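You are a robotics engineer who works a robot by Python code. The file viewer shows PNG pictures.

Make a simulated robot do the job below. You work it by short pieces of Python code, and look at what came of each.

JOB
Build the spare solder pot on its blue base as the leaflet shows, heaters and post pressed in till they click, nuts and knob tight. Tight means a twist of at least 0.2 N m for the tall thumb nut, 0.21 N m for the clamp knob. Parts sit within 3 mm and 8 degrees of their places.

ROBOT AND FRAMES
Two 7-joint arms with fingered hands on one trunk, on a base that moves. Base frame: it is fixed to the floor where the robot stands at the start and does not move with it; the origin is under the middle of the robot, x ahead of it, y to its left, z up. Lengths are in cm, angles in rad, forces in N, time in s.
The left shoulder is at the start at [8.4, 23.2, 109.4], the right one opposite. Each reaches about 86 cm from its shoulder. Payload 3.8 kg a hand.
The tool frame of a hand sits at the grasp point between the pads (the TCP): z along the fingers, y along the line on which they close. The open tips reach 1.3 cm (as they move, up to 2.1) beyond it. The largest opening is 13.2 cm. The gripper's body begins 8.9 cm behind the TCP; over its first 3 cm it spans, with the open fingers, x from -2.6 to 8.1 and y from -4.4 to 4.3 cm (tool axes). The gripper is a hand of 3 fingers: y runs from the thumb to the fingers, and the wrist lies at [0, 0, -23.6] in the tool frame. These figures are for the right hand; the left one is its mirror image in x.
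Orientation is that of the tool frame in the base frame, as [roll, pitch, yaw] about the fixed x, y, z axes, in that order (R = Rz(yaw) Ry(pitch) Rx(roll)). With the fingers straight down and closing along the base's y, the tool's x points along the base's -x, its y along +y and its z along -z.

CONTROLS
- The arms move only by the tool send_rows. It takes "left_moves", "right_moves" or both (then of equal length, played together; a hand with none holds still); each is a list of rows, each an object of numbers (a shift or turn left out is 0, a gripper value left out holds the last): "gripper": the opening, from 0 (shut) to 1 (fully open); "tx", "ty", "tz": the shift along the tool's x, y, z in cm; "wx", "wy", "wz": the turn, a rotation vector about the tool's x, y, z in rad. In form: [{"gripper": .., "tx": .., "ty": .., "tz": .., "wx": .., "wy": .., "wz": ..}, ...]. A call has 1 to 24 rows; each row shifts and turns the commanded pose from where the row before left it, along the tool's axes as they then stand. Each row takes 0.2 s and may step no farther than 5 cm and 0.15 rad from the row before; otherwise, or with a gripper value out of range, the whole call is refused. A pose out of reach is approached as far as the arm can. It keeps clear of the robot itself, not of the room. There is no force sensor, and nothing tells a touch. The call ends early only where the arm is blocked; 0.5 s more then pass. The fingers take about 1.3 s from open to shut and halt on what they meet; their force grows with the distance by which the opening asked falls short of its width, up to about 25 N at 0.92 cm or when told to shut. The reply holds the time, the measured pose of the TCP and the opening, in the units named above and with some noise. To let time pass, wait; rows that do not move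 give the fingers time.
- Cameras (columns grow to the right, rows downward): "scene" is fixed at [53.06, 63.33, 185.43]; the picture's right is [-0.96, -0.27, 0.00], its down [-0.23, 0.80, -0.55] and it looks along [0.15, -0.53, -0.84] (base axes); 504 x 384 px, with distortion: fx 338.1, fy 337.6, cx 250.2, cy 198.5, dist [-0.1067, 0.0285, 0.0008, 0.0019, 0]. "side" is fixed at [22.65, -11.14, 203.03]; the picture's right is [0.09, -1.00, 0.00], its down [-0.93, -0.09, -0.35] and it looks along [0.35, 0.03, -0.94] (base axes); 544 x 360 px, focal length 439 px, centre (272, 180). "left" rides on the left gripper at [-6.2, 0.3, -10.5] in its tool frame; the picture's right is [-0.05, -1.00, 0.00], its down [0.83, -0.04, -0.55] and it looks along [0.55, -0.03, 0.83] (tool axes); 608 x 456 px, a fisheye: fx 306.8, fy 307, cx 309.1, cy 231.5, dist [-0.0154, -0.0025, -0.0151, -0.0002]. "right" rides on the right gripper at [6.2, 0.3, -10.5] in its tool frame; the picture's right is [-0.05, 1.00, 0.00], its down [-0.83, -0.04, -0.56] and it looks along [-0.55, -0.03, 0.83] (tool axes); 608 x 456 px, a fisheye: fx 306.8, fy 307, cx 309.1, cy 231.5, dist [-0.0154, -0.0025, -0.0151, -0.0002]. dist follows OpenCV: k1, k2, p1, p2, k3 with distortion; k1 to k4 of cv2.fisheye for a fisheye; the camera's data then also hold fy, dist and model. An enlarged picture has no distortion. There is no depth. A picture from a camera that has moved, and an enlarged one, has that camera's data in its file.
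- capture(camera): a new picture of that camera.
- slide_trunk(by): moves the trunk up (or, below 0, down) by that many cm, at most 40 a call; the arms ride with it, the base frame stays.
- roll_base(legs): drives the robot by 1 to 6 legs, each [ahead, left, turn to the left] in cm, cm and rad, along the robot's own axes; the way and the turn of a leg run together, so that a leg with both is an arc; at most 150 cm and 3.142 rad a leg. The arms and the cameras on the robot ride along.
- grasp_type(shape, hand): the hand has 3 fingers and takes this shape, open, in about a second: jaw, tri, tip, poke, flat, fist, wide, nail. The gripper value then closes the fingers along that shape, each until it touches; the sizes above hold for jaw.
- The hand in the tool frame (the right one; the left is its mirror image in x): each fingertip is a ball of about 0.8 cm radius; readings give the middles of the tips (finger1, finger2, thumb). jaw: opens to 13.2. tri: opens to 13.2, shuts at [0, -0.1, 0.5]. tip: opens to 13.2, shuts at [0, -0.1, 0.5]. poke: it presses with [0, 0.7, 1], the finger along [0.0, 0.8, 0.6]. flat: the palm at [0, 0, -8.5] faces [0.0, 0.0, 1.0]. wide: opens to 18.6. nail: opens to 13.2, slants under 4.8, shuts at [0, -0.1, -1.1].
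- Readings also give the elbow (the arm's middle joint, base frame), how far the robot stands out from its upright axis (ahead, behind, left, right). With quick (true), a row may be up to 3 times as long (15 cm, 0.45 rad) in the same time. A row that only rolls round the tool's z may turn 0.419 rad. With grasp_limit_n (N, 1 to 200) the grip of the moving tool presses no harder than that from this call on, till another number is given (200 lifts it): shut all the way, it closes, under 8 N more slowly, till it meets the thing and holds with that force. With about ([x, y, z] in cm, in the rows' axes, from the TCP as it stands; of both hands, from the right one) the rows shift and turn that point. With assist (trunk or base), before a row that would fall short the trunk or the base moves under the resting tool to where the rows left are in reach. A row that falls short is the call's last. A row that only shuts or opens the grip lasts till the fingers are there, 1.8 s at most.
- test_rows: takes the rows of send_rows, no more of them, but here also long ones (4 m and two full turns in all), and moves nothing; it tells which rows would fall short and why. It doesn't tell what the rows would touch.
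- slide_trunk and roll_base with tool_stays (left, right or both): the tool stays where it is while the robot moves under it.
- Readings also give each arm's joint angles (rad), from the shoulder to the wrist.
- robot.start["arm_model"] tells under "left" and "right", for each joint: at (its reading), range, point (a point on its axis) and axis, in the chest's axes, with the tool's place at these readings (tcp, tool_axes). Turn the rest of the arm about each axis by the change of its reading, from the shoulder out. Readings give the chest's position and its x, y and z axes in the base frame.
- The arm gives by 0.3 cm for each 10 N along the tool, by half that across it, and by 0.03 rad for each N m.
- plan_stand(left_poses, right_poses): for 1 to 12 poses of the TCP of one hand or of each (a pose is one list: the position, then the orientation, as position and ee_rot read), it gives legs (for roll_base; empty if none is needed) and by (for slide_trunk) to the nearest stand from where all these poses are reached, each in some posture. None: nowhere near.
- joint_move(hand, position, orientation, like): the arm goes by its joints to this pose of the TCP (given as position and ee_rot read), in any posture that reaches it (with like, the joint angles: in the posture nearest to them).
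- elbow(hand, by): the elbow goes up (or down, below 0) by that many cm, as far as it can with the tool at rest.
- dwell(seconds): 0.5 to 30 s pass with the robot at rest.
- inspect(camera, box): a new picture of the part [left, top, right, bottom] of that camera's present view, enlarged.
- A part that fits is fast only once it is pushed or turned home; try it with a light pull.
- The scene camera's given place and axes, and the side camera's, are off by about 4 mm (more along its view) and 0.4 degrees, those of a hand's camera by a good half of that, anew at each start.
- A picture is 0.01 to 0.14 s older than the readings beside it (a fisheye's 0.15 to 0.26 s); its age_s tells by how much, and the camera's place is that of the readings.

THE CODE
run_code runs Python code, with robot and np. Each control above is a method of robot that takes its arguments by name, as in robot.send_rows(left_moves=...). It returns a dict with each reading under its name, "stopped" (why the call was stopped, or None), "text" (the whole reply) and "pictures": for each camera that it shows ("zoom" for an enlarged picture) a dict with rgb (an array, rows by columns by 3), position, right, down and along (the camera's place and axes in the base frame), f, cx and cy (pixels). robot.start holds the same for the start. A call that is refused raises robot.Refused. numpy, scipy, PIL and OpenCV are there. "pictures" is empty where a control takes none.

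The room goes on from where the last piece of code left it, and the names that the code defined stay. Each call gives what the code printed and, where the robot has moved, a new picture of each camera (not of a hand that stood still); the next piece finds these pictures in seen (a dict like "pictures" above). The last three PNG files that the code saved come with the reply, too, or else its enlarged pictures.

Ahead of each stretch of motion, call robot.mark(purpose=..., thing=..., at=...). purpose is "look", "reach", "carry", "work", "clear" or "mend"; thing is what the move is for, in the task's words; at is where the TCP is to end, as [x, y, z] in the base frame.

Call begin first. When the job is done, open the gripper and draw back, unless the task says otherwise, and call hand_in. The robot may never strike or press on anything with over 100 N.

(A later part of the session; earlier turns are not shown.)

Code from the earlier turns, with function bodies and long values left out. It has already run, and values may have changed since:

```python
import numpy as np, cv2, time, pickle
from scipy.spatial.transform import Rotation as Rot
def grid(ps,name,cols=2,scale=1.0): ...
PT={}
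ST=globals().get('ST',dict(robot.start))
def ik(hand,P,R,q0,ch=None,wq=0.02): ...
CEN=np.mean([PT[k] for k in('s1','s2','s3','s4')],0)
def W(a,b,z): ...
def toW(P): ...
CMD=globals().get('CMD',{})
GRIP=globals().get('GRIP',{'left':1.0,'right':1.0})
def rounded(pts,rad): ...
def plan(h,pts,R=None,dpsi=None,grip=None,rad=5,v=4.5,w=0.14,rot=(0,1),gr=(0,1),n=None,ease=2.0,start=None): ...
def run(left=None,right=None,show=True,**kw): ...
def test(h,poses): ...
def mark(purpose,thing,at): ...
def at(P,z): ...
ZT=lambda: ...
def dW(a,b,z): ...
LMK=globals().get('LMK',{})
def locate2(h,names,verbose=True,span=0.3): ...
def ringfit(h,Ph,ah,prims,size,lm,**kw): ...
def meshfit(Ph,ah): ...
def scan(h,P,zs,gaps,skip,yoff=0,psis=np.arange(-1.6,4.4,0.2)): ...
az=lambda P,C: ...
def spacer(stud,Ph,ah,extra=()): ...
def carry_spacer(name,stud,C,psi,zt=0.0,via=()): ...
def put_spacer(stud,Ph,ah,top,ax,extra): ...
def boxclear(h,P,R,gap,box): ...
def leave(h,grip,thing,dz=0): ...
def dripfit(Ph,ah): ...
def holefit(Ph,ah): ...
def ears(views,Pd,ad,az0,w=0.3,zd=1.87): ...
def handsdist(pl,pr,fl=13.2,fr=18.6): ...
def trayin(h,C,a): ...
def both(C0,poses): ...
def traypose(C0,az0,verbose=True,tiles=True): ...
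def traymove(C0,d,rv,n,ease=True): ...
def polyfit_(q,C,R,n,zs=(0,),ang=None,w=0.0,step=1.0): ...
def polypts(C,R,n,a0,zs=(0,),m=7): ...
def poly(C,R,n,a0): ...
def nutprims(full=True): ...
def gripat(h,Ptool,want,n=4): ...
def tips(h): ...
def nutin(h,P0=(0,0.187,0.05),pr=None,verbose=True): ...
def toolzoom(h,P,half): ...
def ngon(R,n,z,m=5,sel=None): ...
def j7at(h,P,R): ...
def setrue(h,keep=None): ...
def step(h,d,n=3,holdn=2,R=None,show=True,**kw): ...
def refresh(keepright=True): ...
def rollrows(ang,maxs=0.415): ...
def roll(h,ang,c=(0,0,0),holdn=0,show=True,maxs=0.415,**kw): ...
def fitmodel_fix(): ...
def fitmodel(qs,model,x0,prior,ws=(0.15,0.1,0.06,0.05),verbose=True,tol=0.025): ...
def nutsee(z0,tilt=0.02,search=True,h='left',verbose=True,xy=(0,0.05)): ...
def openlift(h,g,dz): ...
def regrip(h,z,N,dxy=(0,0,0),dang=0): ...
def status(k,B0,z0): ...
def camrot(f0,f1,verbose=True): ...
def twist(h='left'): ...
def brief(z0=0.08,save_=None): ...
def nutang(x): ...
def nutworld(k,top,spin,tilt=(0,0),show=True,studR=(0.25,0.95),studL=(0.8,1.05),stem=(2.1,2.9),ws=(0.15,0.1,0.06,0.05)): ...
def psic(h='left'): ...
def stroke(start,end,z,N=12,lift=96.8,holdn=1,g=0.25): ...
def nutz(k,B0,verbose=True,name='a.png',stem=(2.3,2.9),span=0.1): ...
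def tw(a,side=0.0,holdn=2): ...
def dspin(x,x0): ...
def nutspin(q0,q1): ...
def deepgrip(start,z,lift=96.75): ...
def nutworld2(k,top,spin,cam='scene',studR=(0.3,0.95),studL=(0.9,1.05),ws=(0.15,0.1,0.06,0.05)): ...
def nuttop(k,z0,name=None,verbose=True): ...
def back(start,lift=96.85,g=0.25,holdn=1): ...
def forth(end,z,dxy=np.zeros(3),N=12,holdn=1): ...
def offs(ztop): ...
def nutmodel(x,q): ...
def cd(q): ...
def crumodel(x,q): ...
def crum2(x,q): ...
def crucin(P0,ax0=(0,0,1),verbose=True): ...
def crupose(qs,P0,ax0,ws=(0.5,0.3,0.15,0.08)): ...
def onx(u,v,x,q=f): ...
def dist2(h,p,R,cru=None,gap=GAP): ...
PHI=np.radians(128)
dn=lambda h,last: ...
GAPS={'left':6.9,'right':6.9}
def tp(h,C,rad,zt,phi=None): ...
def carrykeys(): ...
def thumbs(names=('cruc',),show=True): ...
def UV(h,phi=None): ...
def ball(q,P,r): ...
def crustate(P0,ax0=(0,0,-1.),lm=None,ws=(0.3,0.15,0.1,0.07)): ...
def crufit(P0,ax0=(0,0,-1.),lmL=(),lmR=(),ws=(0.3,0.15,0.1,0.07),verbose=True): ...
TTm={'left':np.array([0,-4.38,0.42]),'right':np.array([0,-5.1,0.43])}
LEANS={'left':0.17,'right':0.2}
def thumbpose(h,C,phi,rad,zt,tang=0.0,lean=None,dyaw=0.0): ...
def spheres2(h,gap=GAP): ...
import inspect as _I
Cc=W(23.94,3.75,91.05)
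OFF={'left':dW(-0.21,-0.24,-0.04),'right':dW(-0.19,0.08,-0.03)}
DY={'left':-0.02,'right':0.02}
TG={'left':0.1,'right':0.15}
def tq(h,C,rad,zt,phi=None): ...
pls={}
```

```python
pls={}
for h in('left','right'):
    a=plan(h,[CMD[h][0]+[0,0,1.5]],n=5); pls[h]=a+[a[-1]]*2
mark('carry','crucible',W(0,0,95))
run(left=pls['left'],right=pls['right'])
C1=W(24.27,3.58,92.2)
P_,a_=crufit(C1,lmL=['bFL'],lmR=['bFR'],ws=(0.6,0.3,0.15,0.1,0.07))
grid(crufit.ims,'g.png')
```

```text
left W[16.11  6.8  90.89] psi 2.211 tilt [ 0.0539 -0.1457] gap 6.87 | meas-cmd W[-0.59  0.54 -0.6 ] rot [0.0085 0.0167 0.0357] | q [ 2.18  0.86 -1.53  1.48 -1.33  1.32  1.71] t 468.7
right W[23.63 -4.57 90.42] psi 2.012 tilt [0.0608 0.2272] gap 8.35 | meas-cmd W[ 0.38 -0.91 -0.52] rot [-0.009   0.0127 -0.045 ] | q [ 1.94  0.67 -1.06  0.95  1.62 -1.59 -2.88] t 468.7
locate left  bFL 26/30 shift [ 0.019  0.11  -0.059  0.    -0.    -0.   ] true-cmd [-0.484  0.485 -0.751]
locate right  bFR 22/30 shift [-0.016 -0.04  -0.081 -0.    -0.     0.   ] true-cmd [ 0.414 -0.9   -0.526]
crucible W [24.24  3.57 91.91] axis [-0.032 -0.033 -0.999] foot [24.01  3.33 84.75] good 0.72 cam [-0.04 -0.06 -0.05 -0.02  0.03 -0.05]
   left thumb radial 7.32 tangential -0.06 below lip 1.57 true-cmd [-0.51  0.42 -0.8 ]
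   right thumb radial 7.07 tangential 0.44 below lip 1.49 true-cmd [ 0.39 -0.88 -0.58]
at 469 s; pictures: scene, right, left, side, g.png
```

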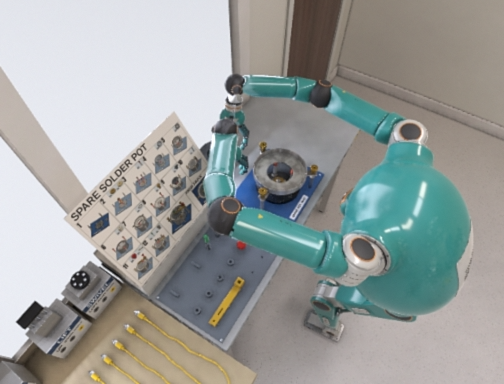

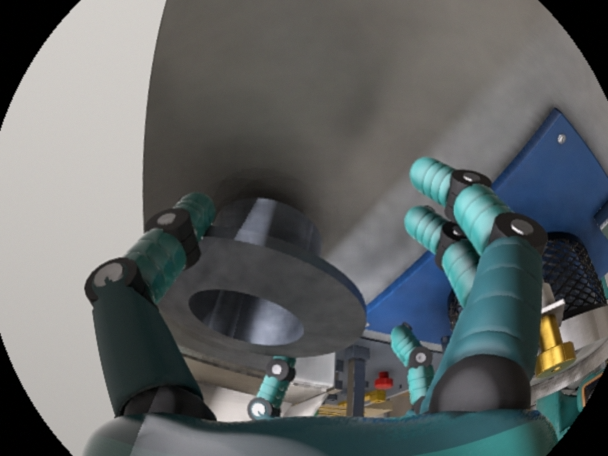

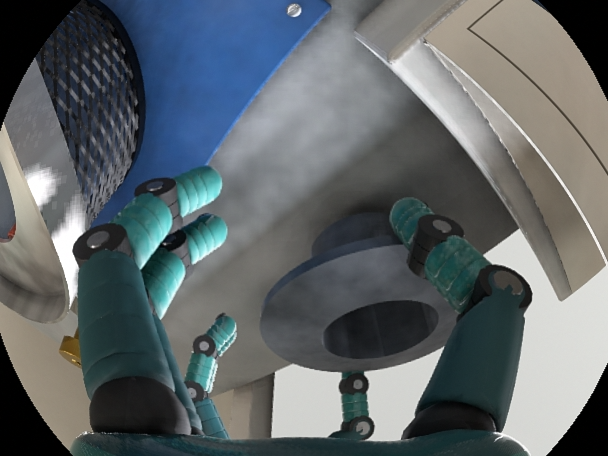

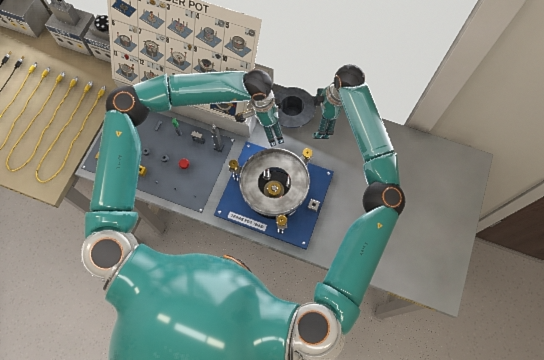

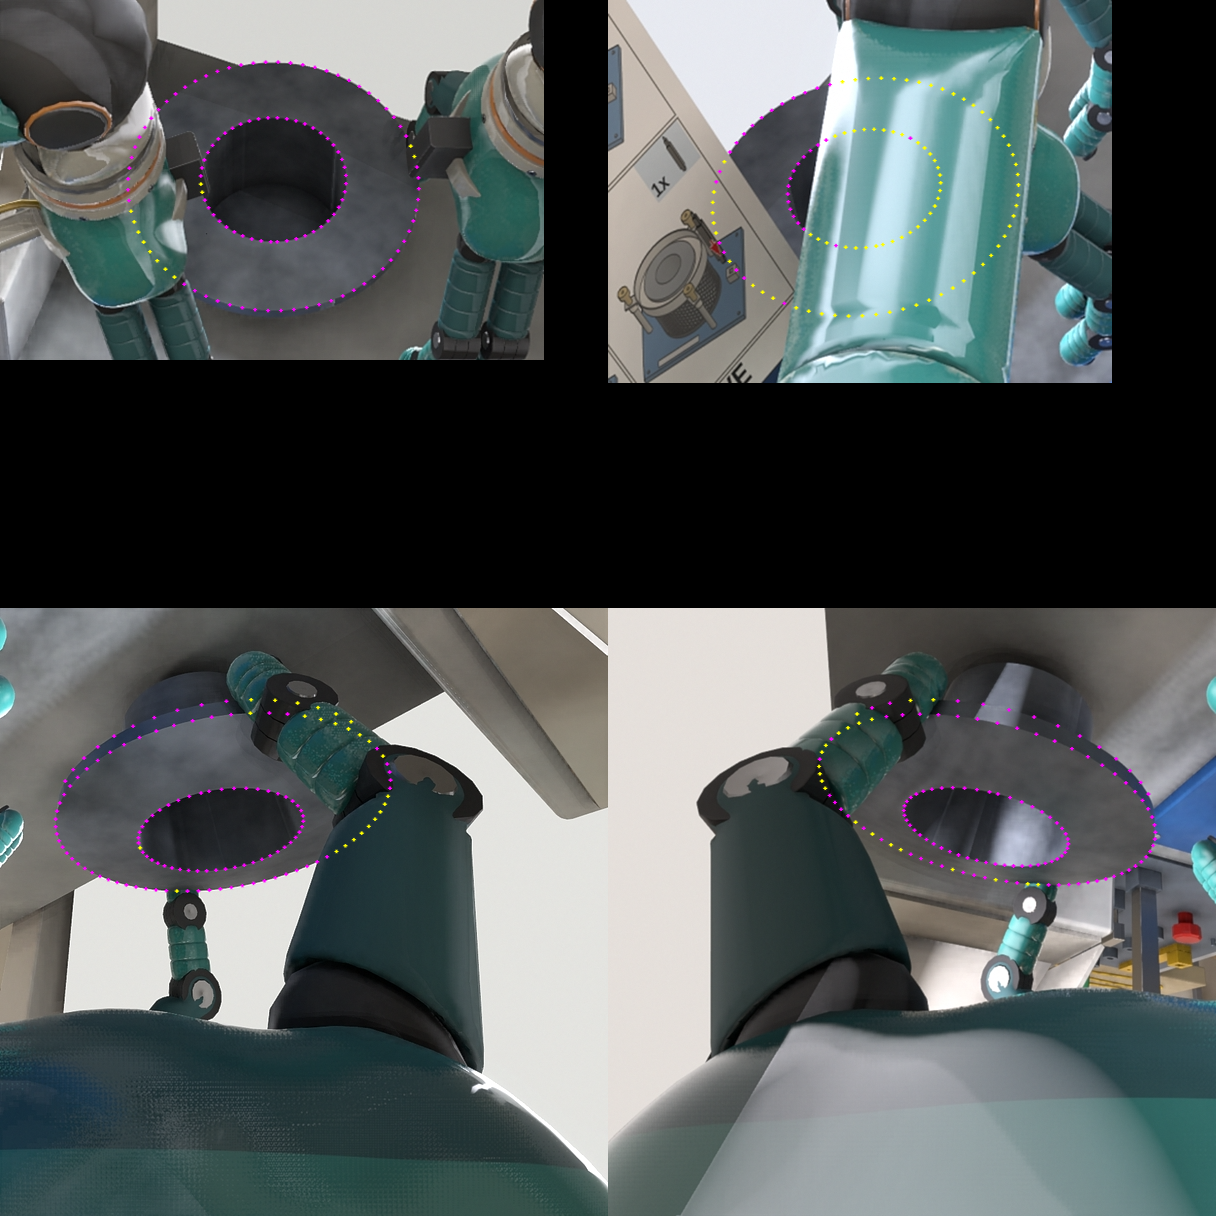

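```python
CL=P_.copy(); AL=a_.copy()
TRU={}
for h,lm in(('left','bFL'),('right','bFR')):
    TRU[h]=locate2(h,[lm])
def rigid(C,dphi,src):
    dR=Rot.from_euler('z',dphi).as_matrix(); return {h:(C+dR@(src[h][0]-CL),dR@src[h][1]) for h in src}
for ph in (128,124,120,118,116,112):
    for z in (98,96.5,95.7):
        T_=rigid(at(CEN,z),np.radians(ph-128),TRU)
        print(ph,z,{h:{k:v for k,v in dist2(h,*T_[h],None,GAPS[h]).items() if k in('rim','nuts','post','box','leaf')} for h in T_})
for h in TRU: print(h,[toW(TRU[h][0]+TRU[h][1]@np.array(t)).round(2) for t in ST[h+'_fingertips']])
```

```text
locate left  bFL 26/30 shift [ 0.019  0.11  -0.059  0.    -0.    -0.   ] true-cmd [-0.484  0.485 -0.751]
locate right  bFR 22/30 shift [-0.019 -0.039 -0.084 -0.    -0.     0.   ] true-cmd [ 0.411 -0.899 -0.529]
128 98 {'left': {'box': 19.17, 'leaf': 19.06, 'rim': 1.24, 'nuts': 3.23, 'post': 15.42}, 'right': {'box': 20.92, 'leaf': 21.5, 'rim': 0.73, 'nuts': 3.23, 'post': 24.18}}
128 96.5 {'left': {'box': 18.75, 'leaf': 18.38, 'rim': 0.63, 'nuts': 3.07, 'post': 15.25}, 'right': {'box': 20.66, 'leaf': 21.14, 'rim': 0.57, 'nuts': 2.98, 'post': 24.18}}
128 95.7 {'left': {'box': 18.57, 'leaf': 18.02, 'rim': 0.52, 'nuts': 2.9, 'post': 15.21}, 'right': {'box': 20.54, 'leaf': 20.96, 'rim': 0.57, 'nuts': 2.82, 'post': 24.18}}
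124 98 {'left': {'box': 18.67, 'leaf': 18.62, 'rim': 1.24, 'nuts': 3.96, 'post': 14.89}, 'right': {'box': 21.35, 'leaf': 21.91, 'rim': 0.73, 'nuts': 2.47, 'post': 24.54}}
124 96.5 {'left': {'box': 18.24, 'leaf': 17.93, 'rim': 0.63, 'nuts': 3.57, 'post': 14.72}, 'right': {'box': 21.1, 'leaf': 21.55, 'rim': 0.57, 'nuts': 2.27, 'post': 24.54}}
124 95.7 {'left': {'box': 18.06, 'leaf': 17.57, 'rim': 0.52, 'nuts': 3.44, 'post': 14.68}, 'right': {'box': 20.99, 'leaf': 21.36, 'rim': 0.57, 'nuts': 2.1, 'post': 24.54}}
120 98 {'left': {'box': 18.17, 'leaf': 18.17, 'rim': 1.24, 'nuts': 3.69, 'post': 14.38}, 'right': {'box': 21.76, 'leaf': 22.31, 'rim': 0.73, 'nuts': 1.71, 'post': 24.88}}
120 96.5 {'left': {'box': 17.73, 'leaf': 17.48, 'rim': 0.63, 'nuts': 3.11, 'post': 14.2}, 'right': {'box': 21.52, 'leaf': 21.94, 'rim': 0.57, 'nuts': 1.56, 'post': 24.88}}
120 95.7 {'left': {'box': 17.54, 'leaf': 17.12, 'rim': 0.52, 'nuts': 2.97, 'post': 14.16}, 'right': {'box': 21.42, 'leaf': 21.75, 'rim': 0.57, 'nuts': 1.36, 'post': 24.88}}
118 98 {'left': {'box': 17.91, 'leaf': 17.94, 'rim': 1.24, 'nuts': 3.48, 'post': 14.13}, 'right': {'box': 21.96, 'leaf': 22.5, 'rim': 0.73, 'nuts': 1.33, 'post': 25.04}}
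118 96.5 {'left': {'box': 17.47, 'leaf': 17.26, 'rim': 0.63, 'nuts': 2.9, 'post': 13.95}, 'right': {'box': 21.72, 'leaf': 22.12, 'rim': 0.57, 'nuts': 1.17, 'post': 25.04}}
118 95.7 {'left': {'box': 17.28, 'leaf': 16.89, 'rim': 0.52, 'nuts': 2.74, 'post': 13.91}, 'right': {'box': 21.63, 'leaf': 21.93, 'rim': 0.57, 'nuts': 0.99, 'post': 25.04}}
116 98 {'left': {'box': 17.66, 'leaf': 17.71, 'rim': 1.24, 'nuts': 3.29, 'post': 13.89}, 'right': {'box': 22.15, 'leaf': 22.68, 'rim': 0.73, 'nuts': 0.95, 'post': 25.19}}
116 96.5 {'left': {'box': 17.21, 'leaf': 17.03, 'rim': 0.63, 'nuts': 2.69, 'post': 13.7}, 'right': {'box': 21.92, 'leaf': 22.31, 'rim': 0.57, 'nuts': 0.77, 'post': 25.19}}
116 95.7 {'left': {'box': 17.02, 'leaf': 16.66, 'rim': 0.52, 'nuts': 2.53, 'post': 13.66}, 'right': {'box': 21.83, 'leaf': 22.11, 'rim': 0.57, 'nuts': 0.63, 'post': 25.19}}
112 98 {'left': {'box': 17.16, 'leaf': 17.26, 'rim': 1.24, 'nuts': 2.93, 'post': 13.43}, 'right': {'box': 22.53, 'leaf': 23.04, 'rim': 0.73, 'nuts': 0.19, 'post': 25.44}}
112 96.5 {'left': {'box': 16.7, 'leaf': 16.58, 'rim': 0.63, 'nuts': 2.31, 'post': 13.24}, 'right': {'box': 22.3, 'leaf': 22.66, 'rim': 0.57, 'nuts': -0.02, 'post': 25.44}}
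112 95.7 {'left': {'box': 16.5, 'leaf': 16.21, 'rim': 0.52, 'nuts': 2.14, 'post': 13.19}, 'right': {'box': 22.22, 'leaf': 22.46, 'rim': 0.57, 'nuts': -0.09, 'post': 25.44}}
left [array([12.1 ,  5.08, 90.02]), array([13.46,  3.23, 90.46]), array([19.76,  9.39, 90.35])]
right [array([19.65, -7.67, 89.1 ]), array([18.66, -5.46, 89.65]), array([28.22, -2.33, 90.54])]
at 469 s; pictures: 1707_zoom.png, 1708_zoom.png
```

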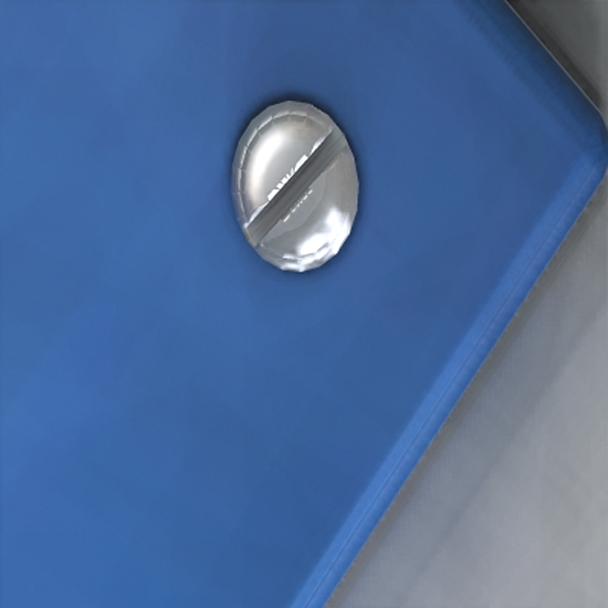

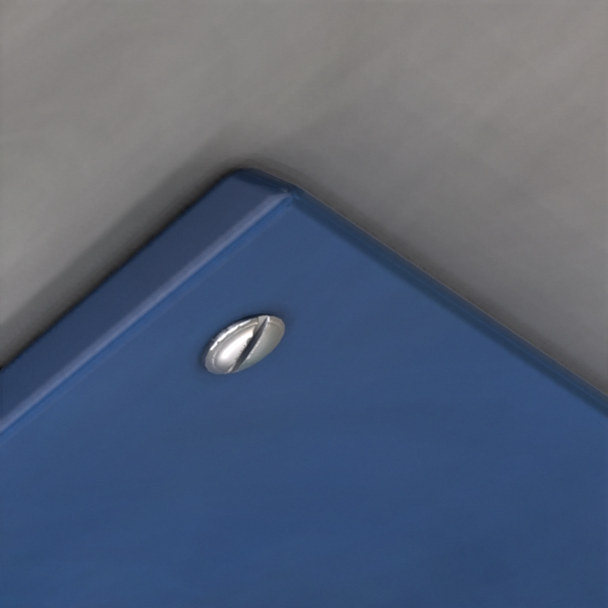

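```python
def carry(keys,dphi,n,rad=5,C0=None):
    C0=CL if C0 is None else C0
    P=rounded([C0]+keys,rad); s=np.r_[0,np.cumsum(np.linalg.norm(np.diff(P,axis=0),axis=1))]
    k=np.arange(n)+.5; sp=np.minimum(1,np.minimum(k,n-k)/5); u=np.cumsum(sp)/sp.sum()
    Cs=[np.array([np.interp(a*s[-1],s,P[:,i]) for i in range(3)]) for a in u]
    out={h:[] for h in CMD}
    for c,a in zip(Cs,u):
        dR=Rot.from_euler('z',dphi*a).as_matrix()
        for h in CMD: out[h].append((c+dR@(CMD[h][0]-C0),dR@CMD[h][1],GRIP[h]))
    return out,Cs,u
keys=[at(CL+dW(0,-0.5,0),98.0),W(16.5,1.2,103.9),W(0.15,0.15,103.9),W(0.15,0.15,102.9)]
for dp in (0,-4,-8):
    pls,Cs,u_=carry(keys,np.radians(dp),24,rad=[4,5,1.0])
    m={}
    for c,a in zip(Cs,u_):
        T_=rigid(c,np.radians(dp)*a,TRU)
        for h in T_:
            for k,v in dist2(h,*T_[h],None,GAPS[h]).items(): m[h,k]=min(m.get((h,k),99),v)
    print(dp,{k:v for k,v in m.items() if v<3})
    for h in pls: test(h,pls[h])
print([toW(c).round(1) for c in Cs])
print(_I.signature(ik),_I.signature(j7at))
```

```text
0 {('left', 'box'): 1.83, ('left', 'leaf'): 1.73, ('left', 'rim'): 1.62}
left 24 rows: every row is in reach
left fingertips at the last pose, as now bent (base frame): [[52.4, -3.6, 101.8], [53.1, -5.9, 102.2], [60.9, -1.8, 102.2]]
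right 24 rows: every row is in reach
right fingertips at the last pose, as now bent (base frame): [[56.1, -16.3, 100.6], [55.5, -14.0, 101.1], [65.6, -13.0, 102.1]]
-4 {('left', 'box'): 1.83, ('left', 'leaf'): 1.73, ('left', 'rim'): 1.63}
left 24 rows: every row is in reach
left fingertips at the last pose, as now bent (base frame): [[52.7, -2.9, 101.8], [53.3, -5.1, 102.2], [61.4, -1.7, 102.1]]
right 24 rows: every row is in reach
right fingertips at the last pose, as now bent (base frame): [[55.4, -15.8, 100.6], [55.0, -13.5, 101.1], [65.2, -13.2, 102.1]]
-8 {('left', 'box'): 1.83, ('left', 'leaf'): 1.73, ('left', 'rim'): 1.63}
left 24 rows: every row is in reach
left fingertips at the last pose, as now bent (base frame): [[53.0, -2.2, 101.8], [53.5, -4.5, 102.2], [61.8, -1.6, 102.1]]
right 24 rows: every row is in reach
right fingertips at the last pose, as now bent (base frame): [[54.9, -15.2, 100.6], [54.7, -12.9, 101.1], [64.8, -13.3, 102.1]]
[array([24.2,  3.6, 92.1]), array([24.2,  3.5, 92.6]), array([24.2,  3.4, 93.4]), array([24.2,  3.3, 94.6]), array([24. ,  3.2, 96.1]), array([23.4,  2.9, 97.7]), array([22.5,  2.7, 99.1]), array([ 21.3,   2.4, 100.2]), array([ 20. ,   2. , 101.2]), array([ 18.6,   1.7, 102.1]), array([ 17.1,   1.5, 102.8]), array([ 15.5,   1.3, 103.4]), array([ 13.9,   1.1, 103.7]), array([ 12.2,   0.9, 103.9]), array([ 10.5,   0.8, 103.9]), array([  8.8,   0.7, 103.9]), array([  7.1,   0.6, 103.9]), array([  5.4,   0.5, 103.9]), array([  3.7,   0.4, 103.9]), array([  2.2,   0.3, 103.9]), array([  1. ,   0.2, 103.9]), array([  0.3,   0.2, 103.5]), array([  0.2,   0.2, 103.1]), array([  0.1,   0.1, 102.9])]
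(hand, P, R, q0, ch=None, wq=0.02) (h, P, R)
at 469 s; pictures: scene, side
```

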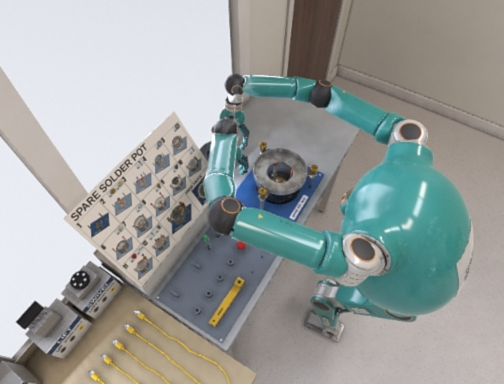

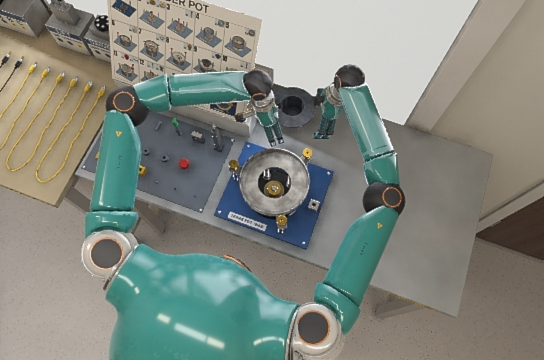

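```python
for dp in (0,-4,-8):
    pls,Cs,u_=carry(keys,np.radians(dp),24,rad=[4,5,1.0])
    for h in pls:
        q=np.array(ST[h+'_joint angles']); Q=[]
        for p,R,g in pls[h]+[(pls[h][-1][0]-[0,0,7.5],pls[h][-1][1],0)]:
            r=ik(h,p,R,q); q=r[0] if isinstance(r,tuple) else r; Q.append(q)
        Q=np.array(Q); print(dp,h,'min',Q.min(0).round(2),'max',Q.max(0).round(2),'end',Q[-1].round(2))
print([j['range'] for j in robot.start['arm_model']['right']['joints']] if 'joints' in robot.start['arm_model']['right'] else robot.start['arm_model']['right'].keys())
```

```text
0 left min [ 2.19  0.85 -1.53  1.43 -1.33  1.32  1.65] max [ 2.47  0.98 -1.28  2.27 -1.11  1.49  2.46] end [ 2.33  0.93 -1.37  2.27 -1.33  1.33  2.46]
0 right min [ 1.75  0.66 -1.06  0.94  1.63 -1.77 -2.92] max [ 2.03  1.12 -0.78  2.15  1.94 -1.59 -2.17] end [ 1.75  1.12 -0.84  2.15  1.78 -1.59 -2.18]
-4 left min [ 2.19  0.85 -1.53  1.42 -1.33  1.32  1.64] max [ 2.46  0.99 -1.28  2.28 -1.11  1.49  2.36] end [ 2.32  0.95 -1.37  2.28 -1.32  1.32  2.36]
-4 right min [ 1.75  0.66 -1.06  0.94  1.63 -1.76 -2.91] max [ 2.03  1.13 -0.77  2.19  1.94 -1.59 -2.07] end [ 1.75  1.13 -0.84  2.19  1.77 -1.59 -2.08]
-8 left min [ 2.19  0.85 -1.53  1.42 -1.33  1.32  1.63] max [ 2.45  1.01 -1.28  2.28 -1.1   1.49  2.27] end [ 2.31  0.98 -1.37  2.28 -1.31  1.32  2.27]
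-8 right min [ 1.76  0.66 -1.06  0.95  1.63 -1.76 -2.91] max [ 2.03  1.13 -0.77  2.22  1.93 -1.58 -1.98] end [ 1.76  1.13 -0.84  2.22  1.76 -1.58 -1.99]
dict_keys(['at', 'range', 'point', 'axis', 'slides', 'tcp', 'tool_axes'])
at 469 s; pictures: none, as the robot has not moved
```

```python
print(robot.start['arm_model']['left']['range'],robot.start['arm_model']['right']['range'])
DPH=np.radians(-4)
pls,Cs,u_=carry(keys,DPH,24,rad=[4,5,1.0])
mark('carry','crucible',pls['left'][-1][0])
run(left=pls['left'],right=pls['right'])
PHI=PHI+DPH
C1=Cs[-1]
P_,a_=crufit(C1,ax0=AL,ws=(0.6,0.3,0.15,0.1,0.07))
grid(crufit.ims,'g.png')
```

```text
[[-1.15192, 2.96706], [-0.40143, 2.56563], [-2.56563, 2.56563], [0.03491, 2.51327], [-2.86234, 2.86234], [-2.00713, 2.00713], [-3.00197, 3.00197]] [[-1.15192, 2.96706], [-0.40143, 2.56563], [-2.56563, 2.56563], [0.03491, 2.51327], [-2.86234, 2.86234], [-2.00713, 2.00713], [-3.00197, 3.00197]]
left W[ -7.86   3.73 102.13] psi 2.148 tilt [ 0.0467 -0.1451] gap 6.92 | meas-cmd W[-0.67  0.37 -0.35] rot [0.0133 0.0139 0.043 ] | q [ 2.51  1.   -1.36  2.19 -1.09  1.38  2.3 ] t 473.9
right W[ -1.03  -7.72 101.59] psi 1.937 tilt [0.0815 0.2215] gap 8.36 | meas-cmd W[ 0.3  -0.73 -0.34] rot [-0.0085  0.0093 -0.05  ] | q [ 1.94  1.16 -0.84  2.09  1.94 -1.66 -2.06] t 473.9
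crucible W [  0.11   0.24 103.17] axis [-0.042 -0.052 -0.998] foot [-0.19 -0.13 96.01] good 0.70 cam [-0.07 -0.06 -0.01 -0.05  0.03  0.08]
   left thumb radial 7.33 tangential 0.12 below lip 1.49 true-cmd [-0.66  0.39 -0.55]
   right thumb radial 7.01 tangential 0.31 below lip 1.52 true-cmd [ 0.34 -0.7  -0.24]
at 474 s; pictures: scene, right, left, side, g.png
```

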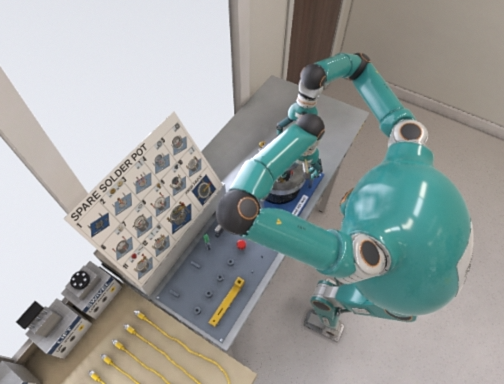

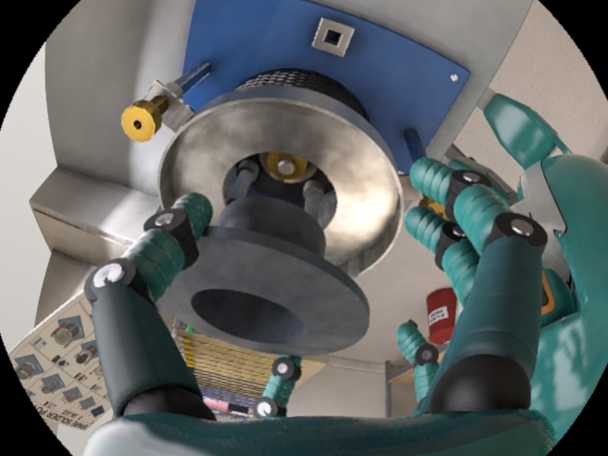

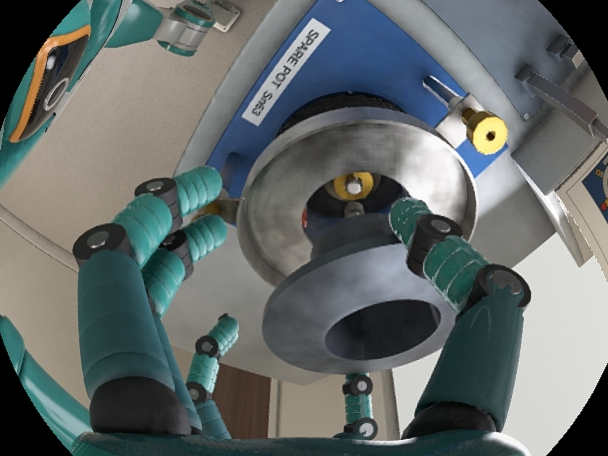

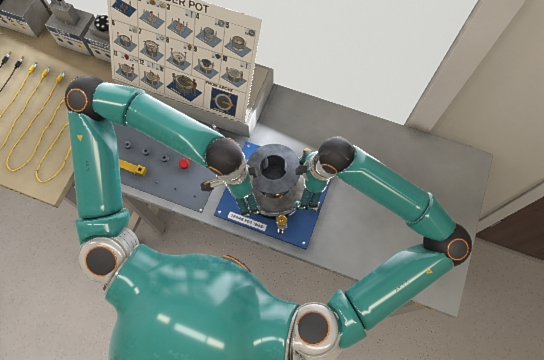

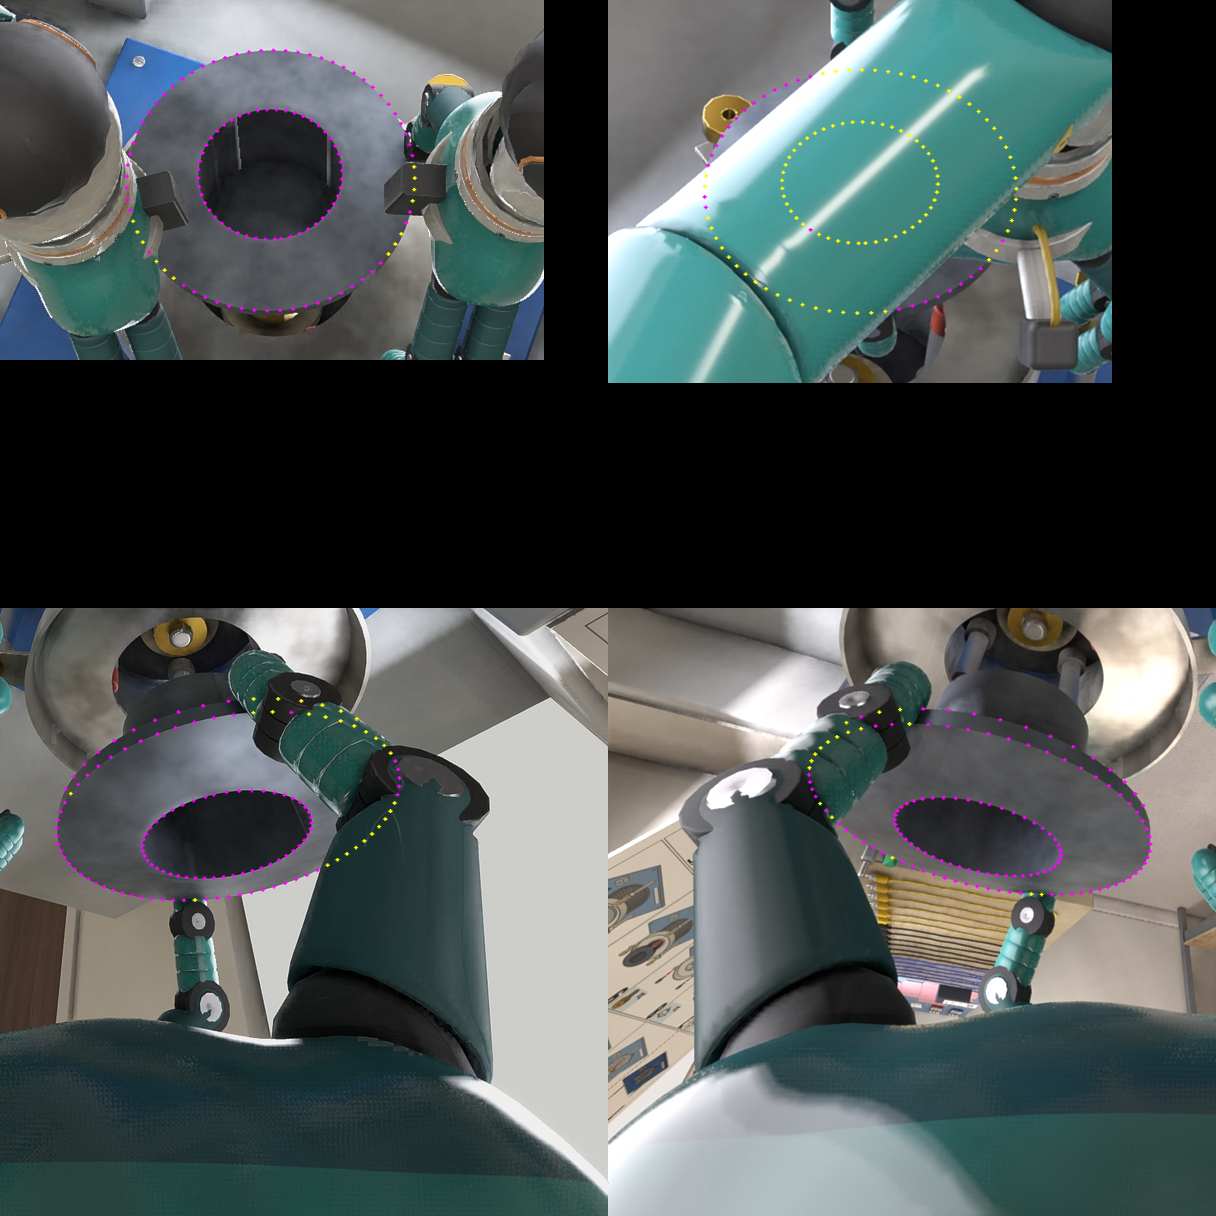

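```python
print(list(LMK.keys()))
P_,a_=crufit(P_,ax0=a_,lmL=['pin'],lmR=['pin'])
CL=P_.copy(); AL=a_.copy()
TRU={}; tiles=[]
for h in('left','right'):
    TRU[h]=locate2(h,['pin']); tiles+=locate2.tiles
grid(tiles,'g.png')
for off in ((0,0),(0.2,0.14),(0.38,0.26)):
    for z in (98,96.5,95.7):
        T_=rigid(W(*off,z),0,TRU); o={}
        for h in T_:
            p,R=T_[h]; S=spheres2(h,GAPS[h]); P=np.array([toW(p+R@s[:3]) for s in S]); rr=np.hypot(P[:,0],P[:,1])
            d=np.hypot(np.maximum(0,np.abs(rr-9.125)-0.125),np.maximum(0,np.maximum(P[:,2]-95.05,92.85-P[:,2])))-S[:,3]
            o[h]=(d[:30].min().round(2),d[30:45].min().round(2),dist2(h,p,R,None,GAPS[h])['nuts'],dist2(h,p,R,None,GAPS[h])['mesh'])
        print(off,z,o)
print(toW(PT['pin']) if 'pin' in PT else '', LMK['pin'])
```

```text
['stL', 'stF', 'stN', 'Hs1', 'Hs2', 'Hs3', 'Hs4', 'stLb', 'stFb', 'stNb', 'drip', 'spL', 'spF', 'spN', 'pin', 'bFL', 'bNR', 'bFR', 'bNL', 'n1', 'n2', 'n3', 'stNt', 'trayS', 'earL', 'earF', 'earN', 'shaftL', 'holeL', 'cruc', 'boxc']
locate left  pin 34/36 shift [-0.124  0.001  0.037 -0.     0.    -0.   ] true-cmd [-0.73   0.435 -0.5  ]
locate right  pin 23/36 shift [ 0.002  0.037  0.002  0.    -0.    -0.   ] true-cmd [ 0.389 -0.671 -0.326]
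crucible W [  0.11   0.24 103.17] axis [-0.041 -0.052 -0.998] foot [-0.18 -0.13 96.02] good 0.71 cam [ 0.04 -0.05 -0.04 -0.04 -0.03  0.1 ]
   left thumb radial 7.35 tangential 0.13 below lip 1.48 true-cmd [-0.68  0.39 -0.54]
   right thumb radial 7.04 tangential 0.30 below lip 1.52 true-cmd [ 0.36 -0.71 -0.23]
locate left  pin 34/36 shift [-0.124  0.002  0.039 -0.     0.    -0.   ] true-cmd [-0.731  0.436 -0.499]
locate right  pin 23/36 shift [-0.001  0.027  0.014  0.    -0.    -0.   ] true-cmd [ 0.388 -0.682 -0.314]
(0, 0) 98 {'left': (np.float64(1.37), np.float64(1.25), 3.8, 2.79), 'right': (np.float64(0.53), np.float64(1.57), 2.4, 2.96)}
(0, 0) 96.5 {'left': (np.float64(0.84), np.float64(0.69), 3.68, 1.29), 'right': (np.float64(0.37), np.float64(0.94), 2.21, 1.46)}
(0, 0) 95.7 {'left': (np.float64(0.84), np.float64(0.5), 3.45, 0.49), 'right': (np.float64(0.37), np.float64(0.67), 2.05, 0.66)}
(0.2, 0.14) 98 {'left': (np.float64(1.22), np.float64(1.25), 3.91, 2.79), 'right': (np.float64(0.33), np.float64(1.58), 2.46, 2.88)}
(0.2, 0.14) 96.5 {'left': (np.float64(0.64), np.float64(0.68), 3.61, 1.29), 'right': (np.float64(0.14), np.float64(0.94), 2.28, 1.46)}
(0.2, 0.14) 95.7 {'left': (np.float64(0.64), np.float64(0.49), 3.48, 0.49), 'right': (np.float64(0.14), np.float64(0.68), 2.12, 0.66)}
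(0.38, 0.26) 98 {'left': (np.float64(1.1), np.float64(1.25), 3.97, 2.79), 'right': (np.float64(0.16), np.float64(1.57), 2.52, 2.77)}
(0.38, 0.26) 96.5 {'left': (np.float64(0.46), np.float64(0.68), 3.41, 1.29), 'right': (np.float64(-0.06), np.float64(0.94), 2.32, 1.46)}
(0.38, 0.26) 95.7 {'left': (np.float64(0.46), np.float64(0.48), 3.28, 0.49), 'right': (np.float64(-0.06), np.float64(0.67), 2.19, 0.66)}
[ 0.007   0.0512 88.6797] (array([63.4316, -7.661 , 88.68  ]), [('circ', 0.55, 0, 0, 355, 36)], 3.5, 0)
at 474 s; pictures: g.png
```

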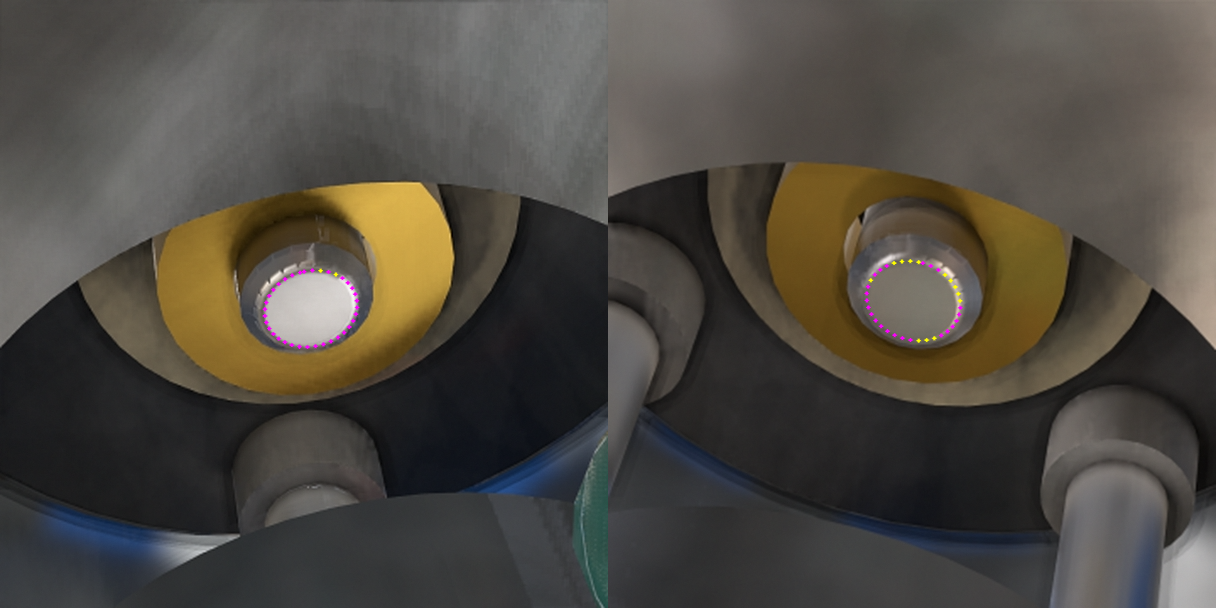

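```python
def aboutthumb(h,p,R,ang):
    T=p+R@(TTm[h]+[0,-0.15,-0.5]); dR=Rot.from_euler('z',ang).as_matrix(); return T+dR@(p-T),dR@R
goal=W(0.28,0.19,96.45); d=goal-CL; pls={}
for h in('left','right'):
    p,R=CMD[h]; dz=0.13 if h=='left' else -0.13
    p1,R1=aboutthumb(h,p+[d[0],d[1],-2.0+dz],R,0.04 if h=='right' else 0.0)
    a=plan(h,[p1,p1+[0,0,d[2]+2.0]],R=R1,n=13,rot=(0,0.35),rad=1,ease=3); pls[h]=a+[a[-1]]*2
mark('carry','crucible',pls['left'][-1][0])
run(left=pls['left'],right=pls['right'])
P_,a_=crufit(goal,ax0=AL,ws=(0.5,0.3,0.15,0.1,0.07))
grid(crufit.ims,'g.png')
```

```text
left W[-7.74  3.58 95.37] psi 2.148 tilt [ 0.0461 -0.1432] gap 6.99 | meas-cmd W[-0.73  0.26 -0.51] rot [0.0152 0.0145 0.043 ] | q [ 2.4   0.96 -1.44  2.28 -1.27  1.28  2.39] t 477.0
right W[-0.69 -7.98 94.73] psi 1.976 tilt [0.0667 0.2265] gap 8.35 | meas-cmd W[ 0.39 -0.75 -0.34] rot [-0.007   0.0152 -0.0507] | q [ 1.78  1.16 -0.88  2.16  1.8  -1.57 -2.12] t 477.0
crucible W [ 0.32  0.14 96.2 ] axis [-0.047 -0.028 -0.999] foot [-0.02 -0.06 89.05] good 0.69 cam [ 0.01  0.05 -0.04  0.07  0.03 -0.03]
   left thumb radial 7.21 tangential 0.14 below lip 1.59 true-cmd [-0.61  0.34 -0.72]
   right thumb radial 7.02 tangential 0.20 below lip 1.47 true-cmd [ 0.47 -0.66 -0.45]
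at 477 s; pictures: scene, right, left, side, g.png
```

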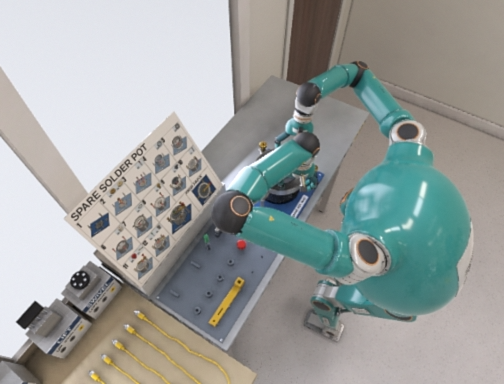

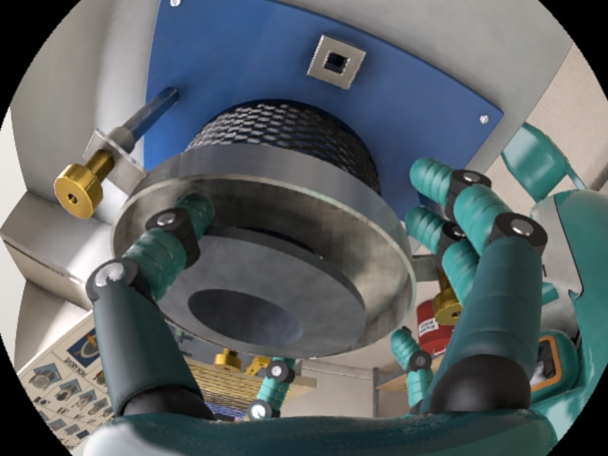

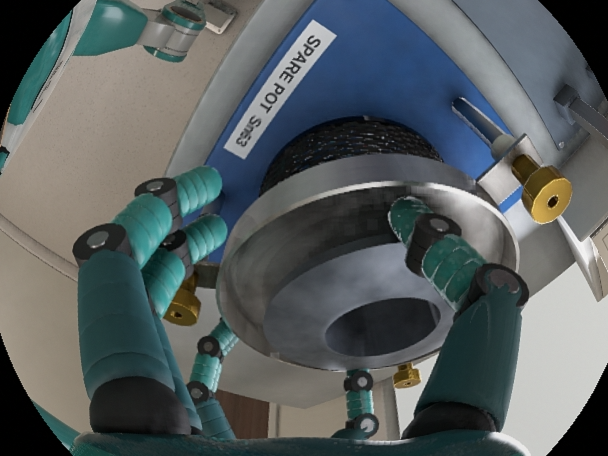

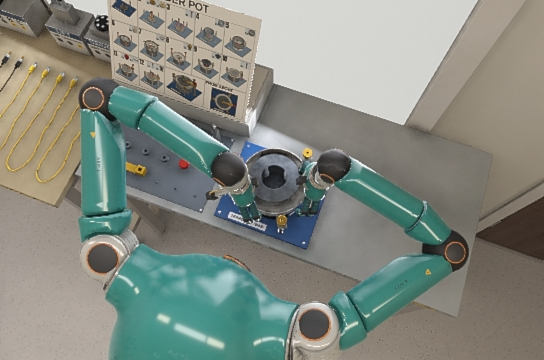

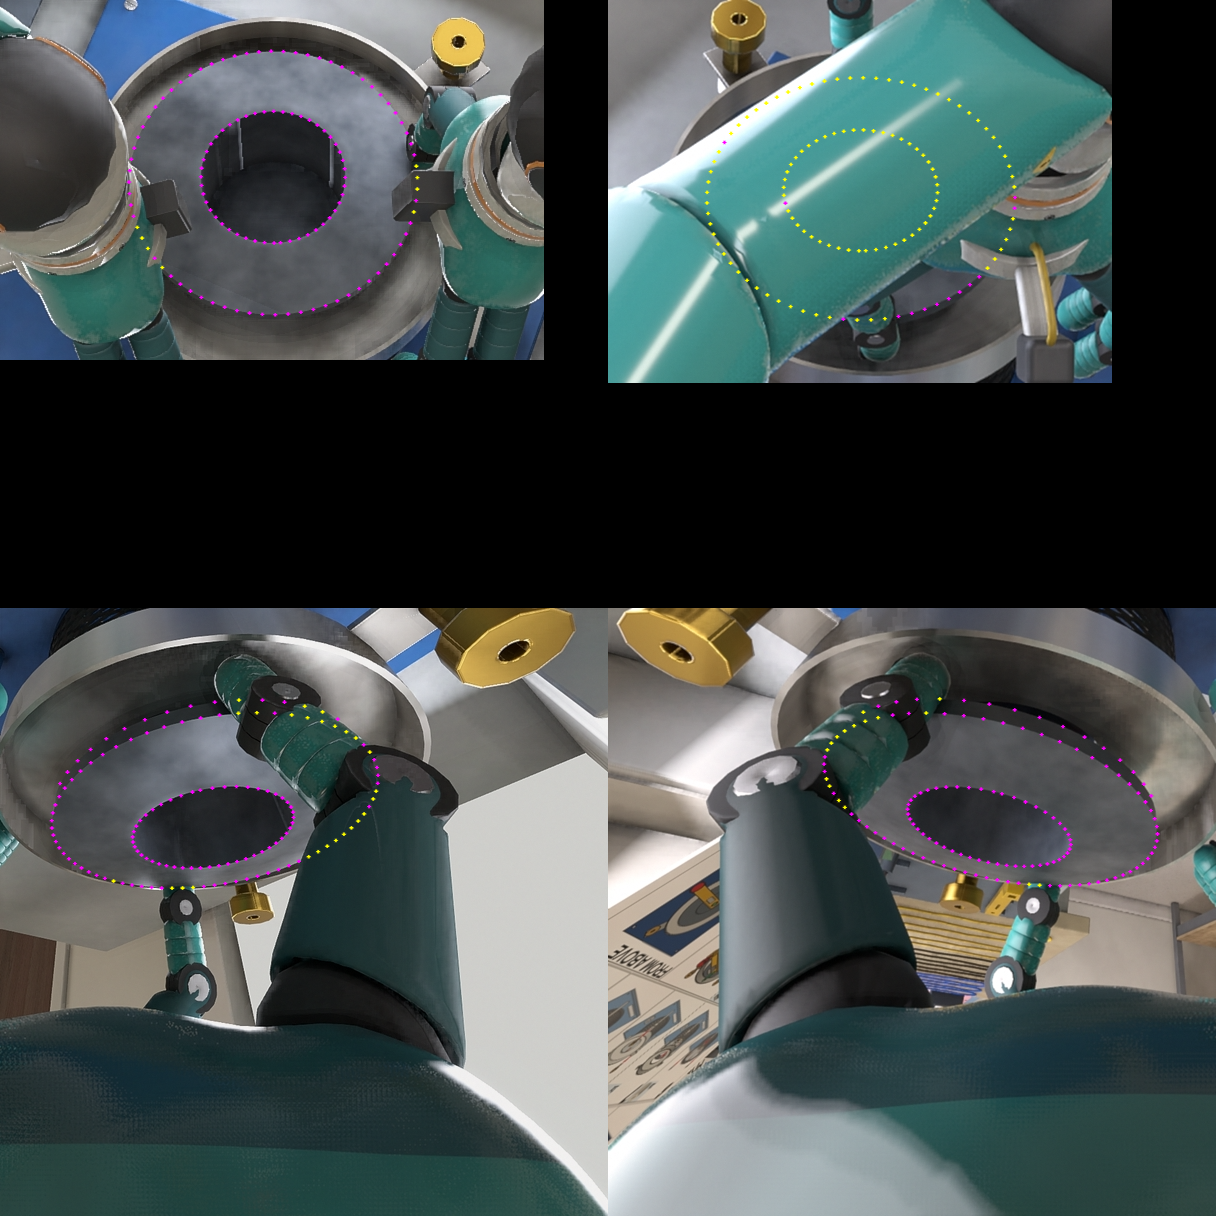

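```python
pls={}; EZ={'left':0.95,'right':1.22}
for h in('left','right'):
    u=UV(h)[0]; p=CMD[h][0]+dW(0,0.02,-0.40 if h=='left' else -0.48)
    a=plan(h,[p],n=3); b=plan(h,[p+u*EZ[h]*0.75+dW(-0.1,-0.05,-0.1)],n=9,start=a[-1],ease=1); pls[h]=a+b+[b[-1]]*3
mark('carry','crucible',pls['left'][-1][0])
run(left=pls['left'],right=pls['right'])
P_,a_=crufit(W(0.15,0.1,95.3),ax0=(AL+[0,0,-1])/2,ws=(0.6,0.3,0.15,0.1,0.07))
grid(crufit.ims,'g.png')
```

```text
left W[-7.89  3.78 95.12] psi 2.126 tilt [ 0.0468 -0.1502] gap 6.85 | meas-cmd W[-0.38 -0.1  -0.26] rot [0.0092 0.0105 0.0213] | q [ 2.42  0.97 -1.45  2.29 -1.27  1.26  2.37] t 480.6
right W[-0.67 -8.29 94.28] psi 2.003 tilt [0.065 0.23 ] gap 8.44 | meas-cmd W[-0.   -0.27 -0.21] rot [-0.0053  0.0105 -0.0238] | q [ 1.79  1.19 -0.9   2.16  1.81 -1.55 -2.16] t 480.6
crucible W [ 0.07  0.04 95.07] axis [ 0.    -0.004 -1.   ] foot [ 0.07  0.01 87.9 ] good 0.71 cam [-0.1   0.05 -0.08  0.09  0.06 -0.04]
   left thumb radial 7.40 tangential 0.27 below lip 0.51 true-cmd [-0.46 -0.11 -0.43]
   right thumb radial 7.23 tangential 0.06 below lip 0.87 true-cmd [ 0.03 -0.26 -0.32]
at 481 s; pictures: scene, right, side, g.png
```

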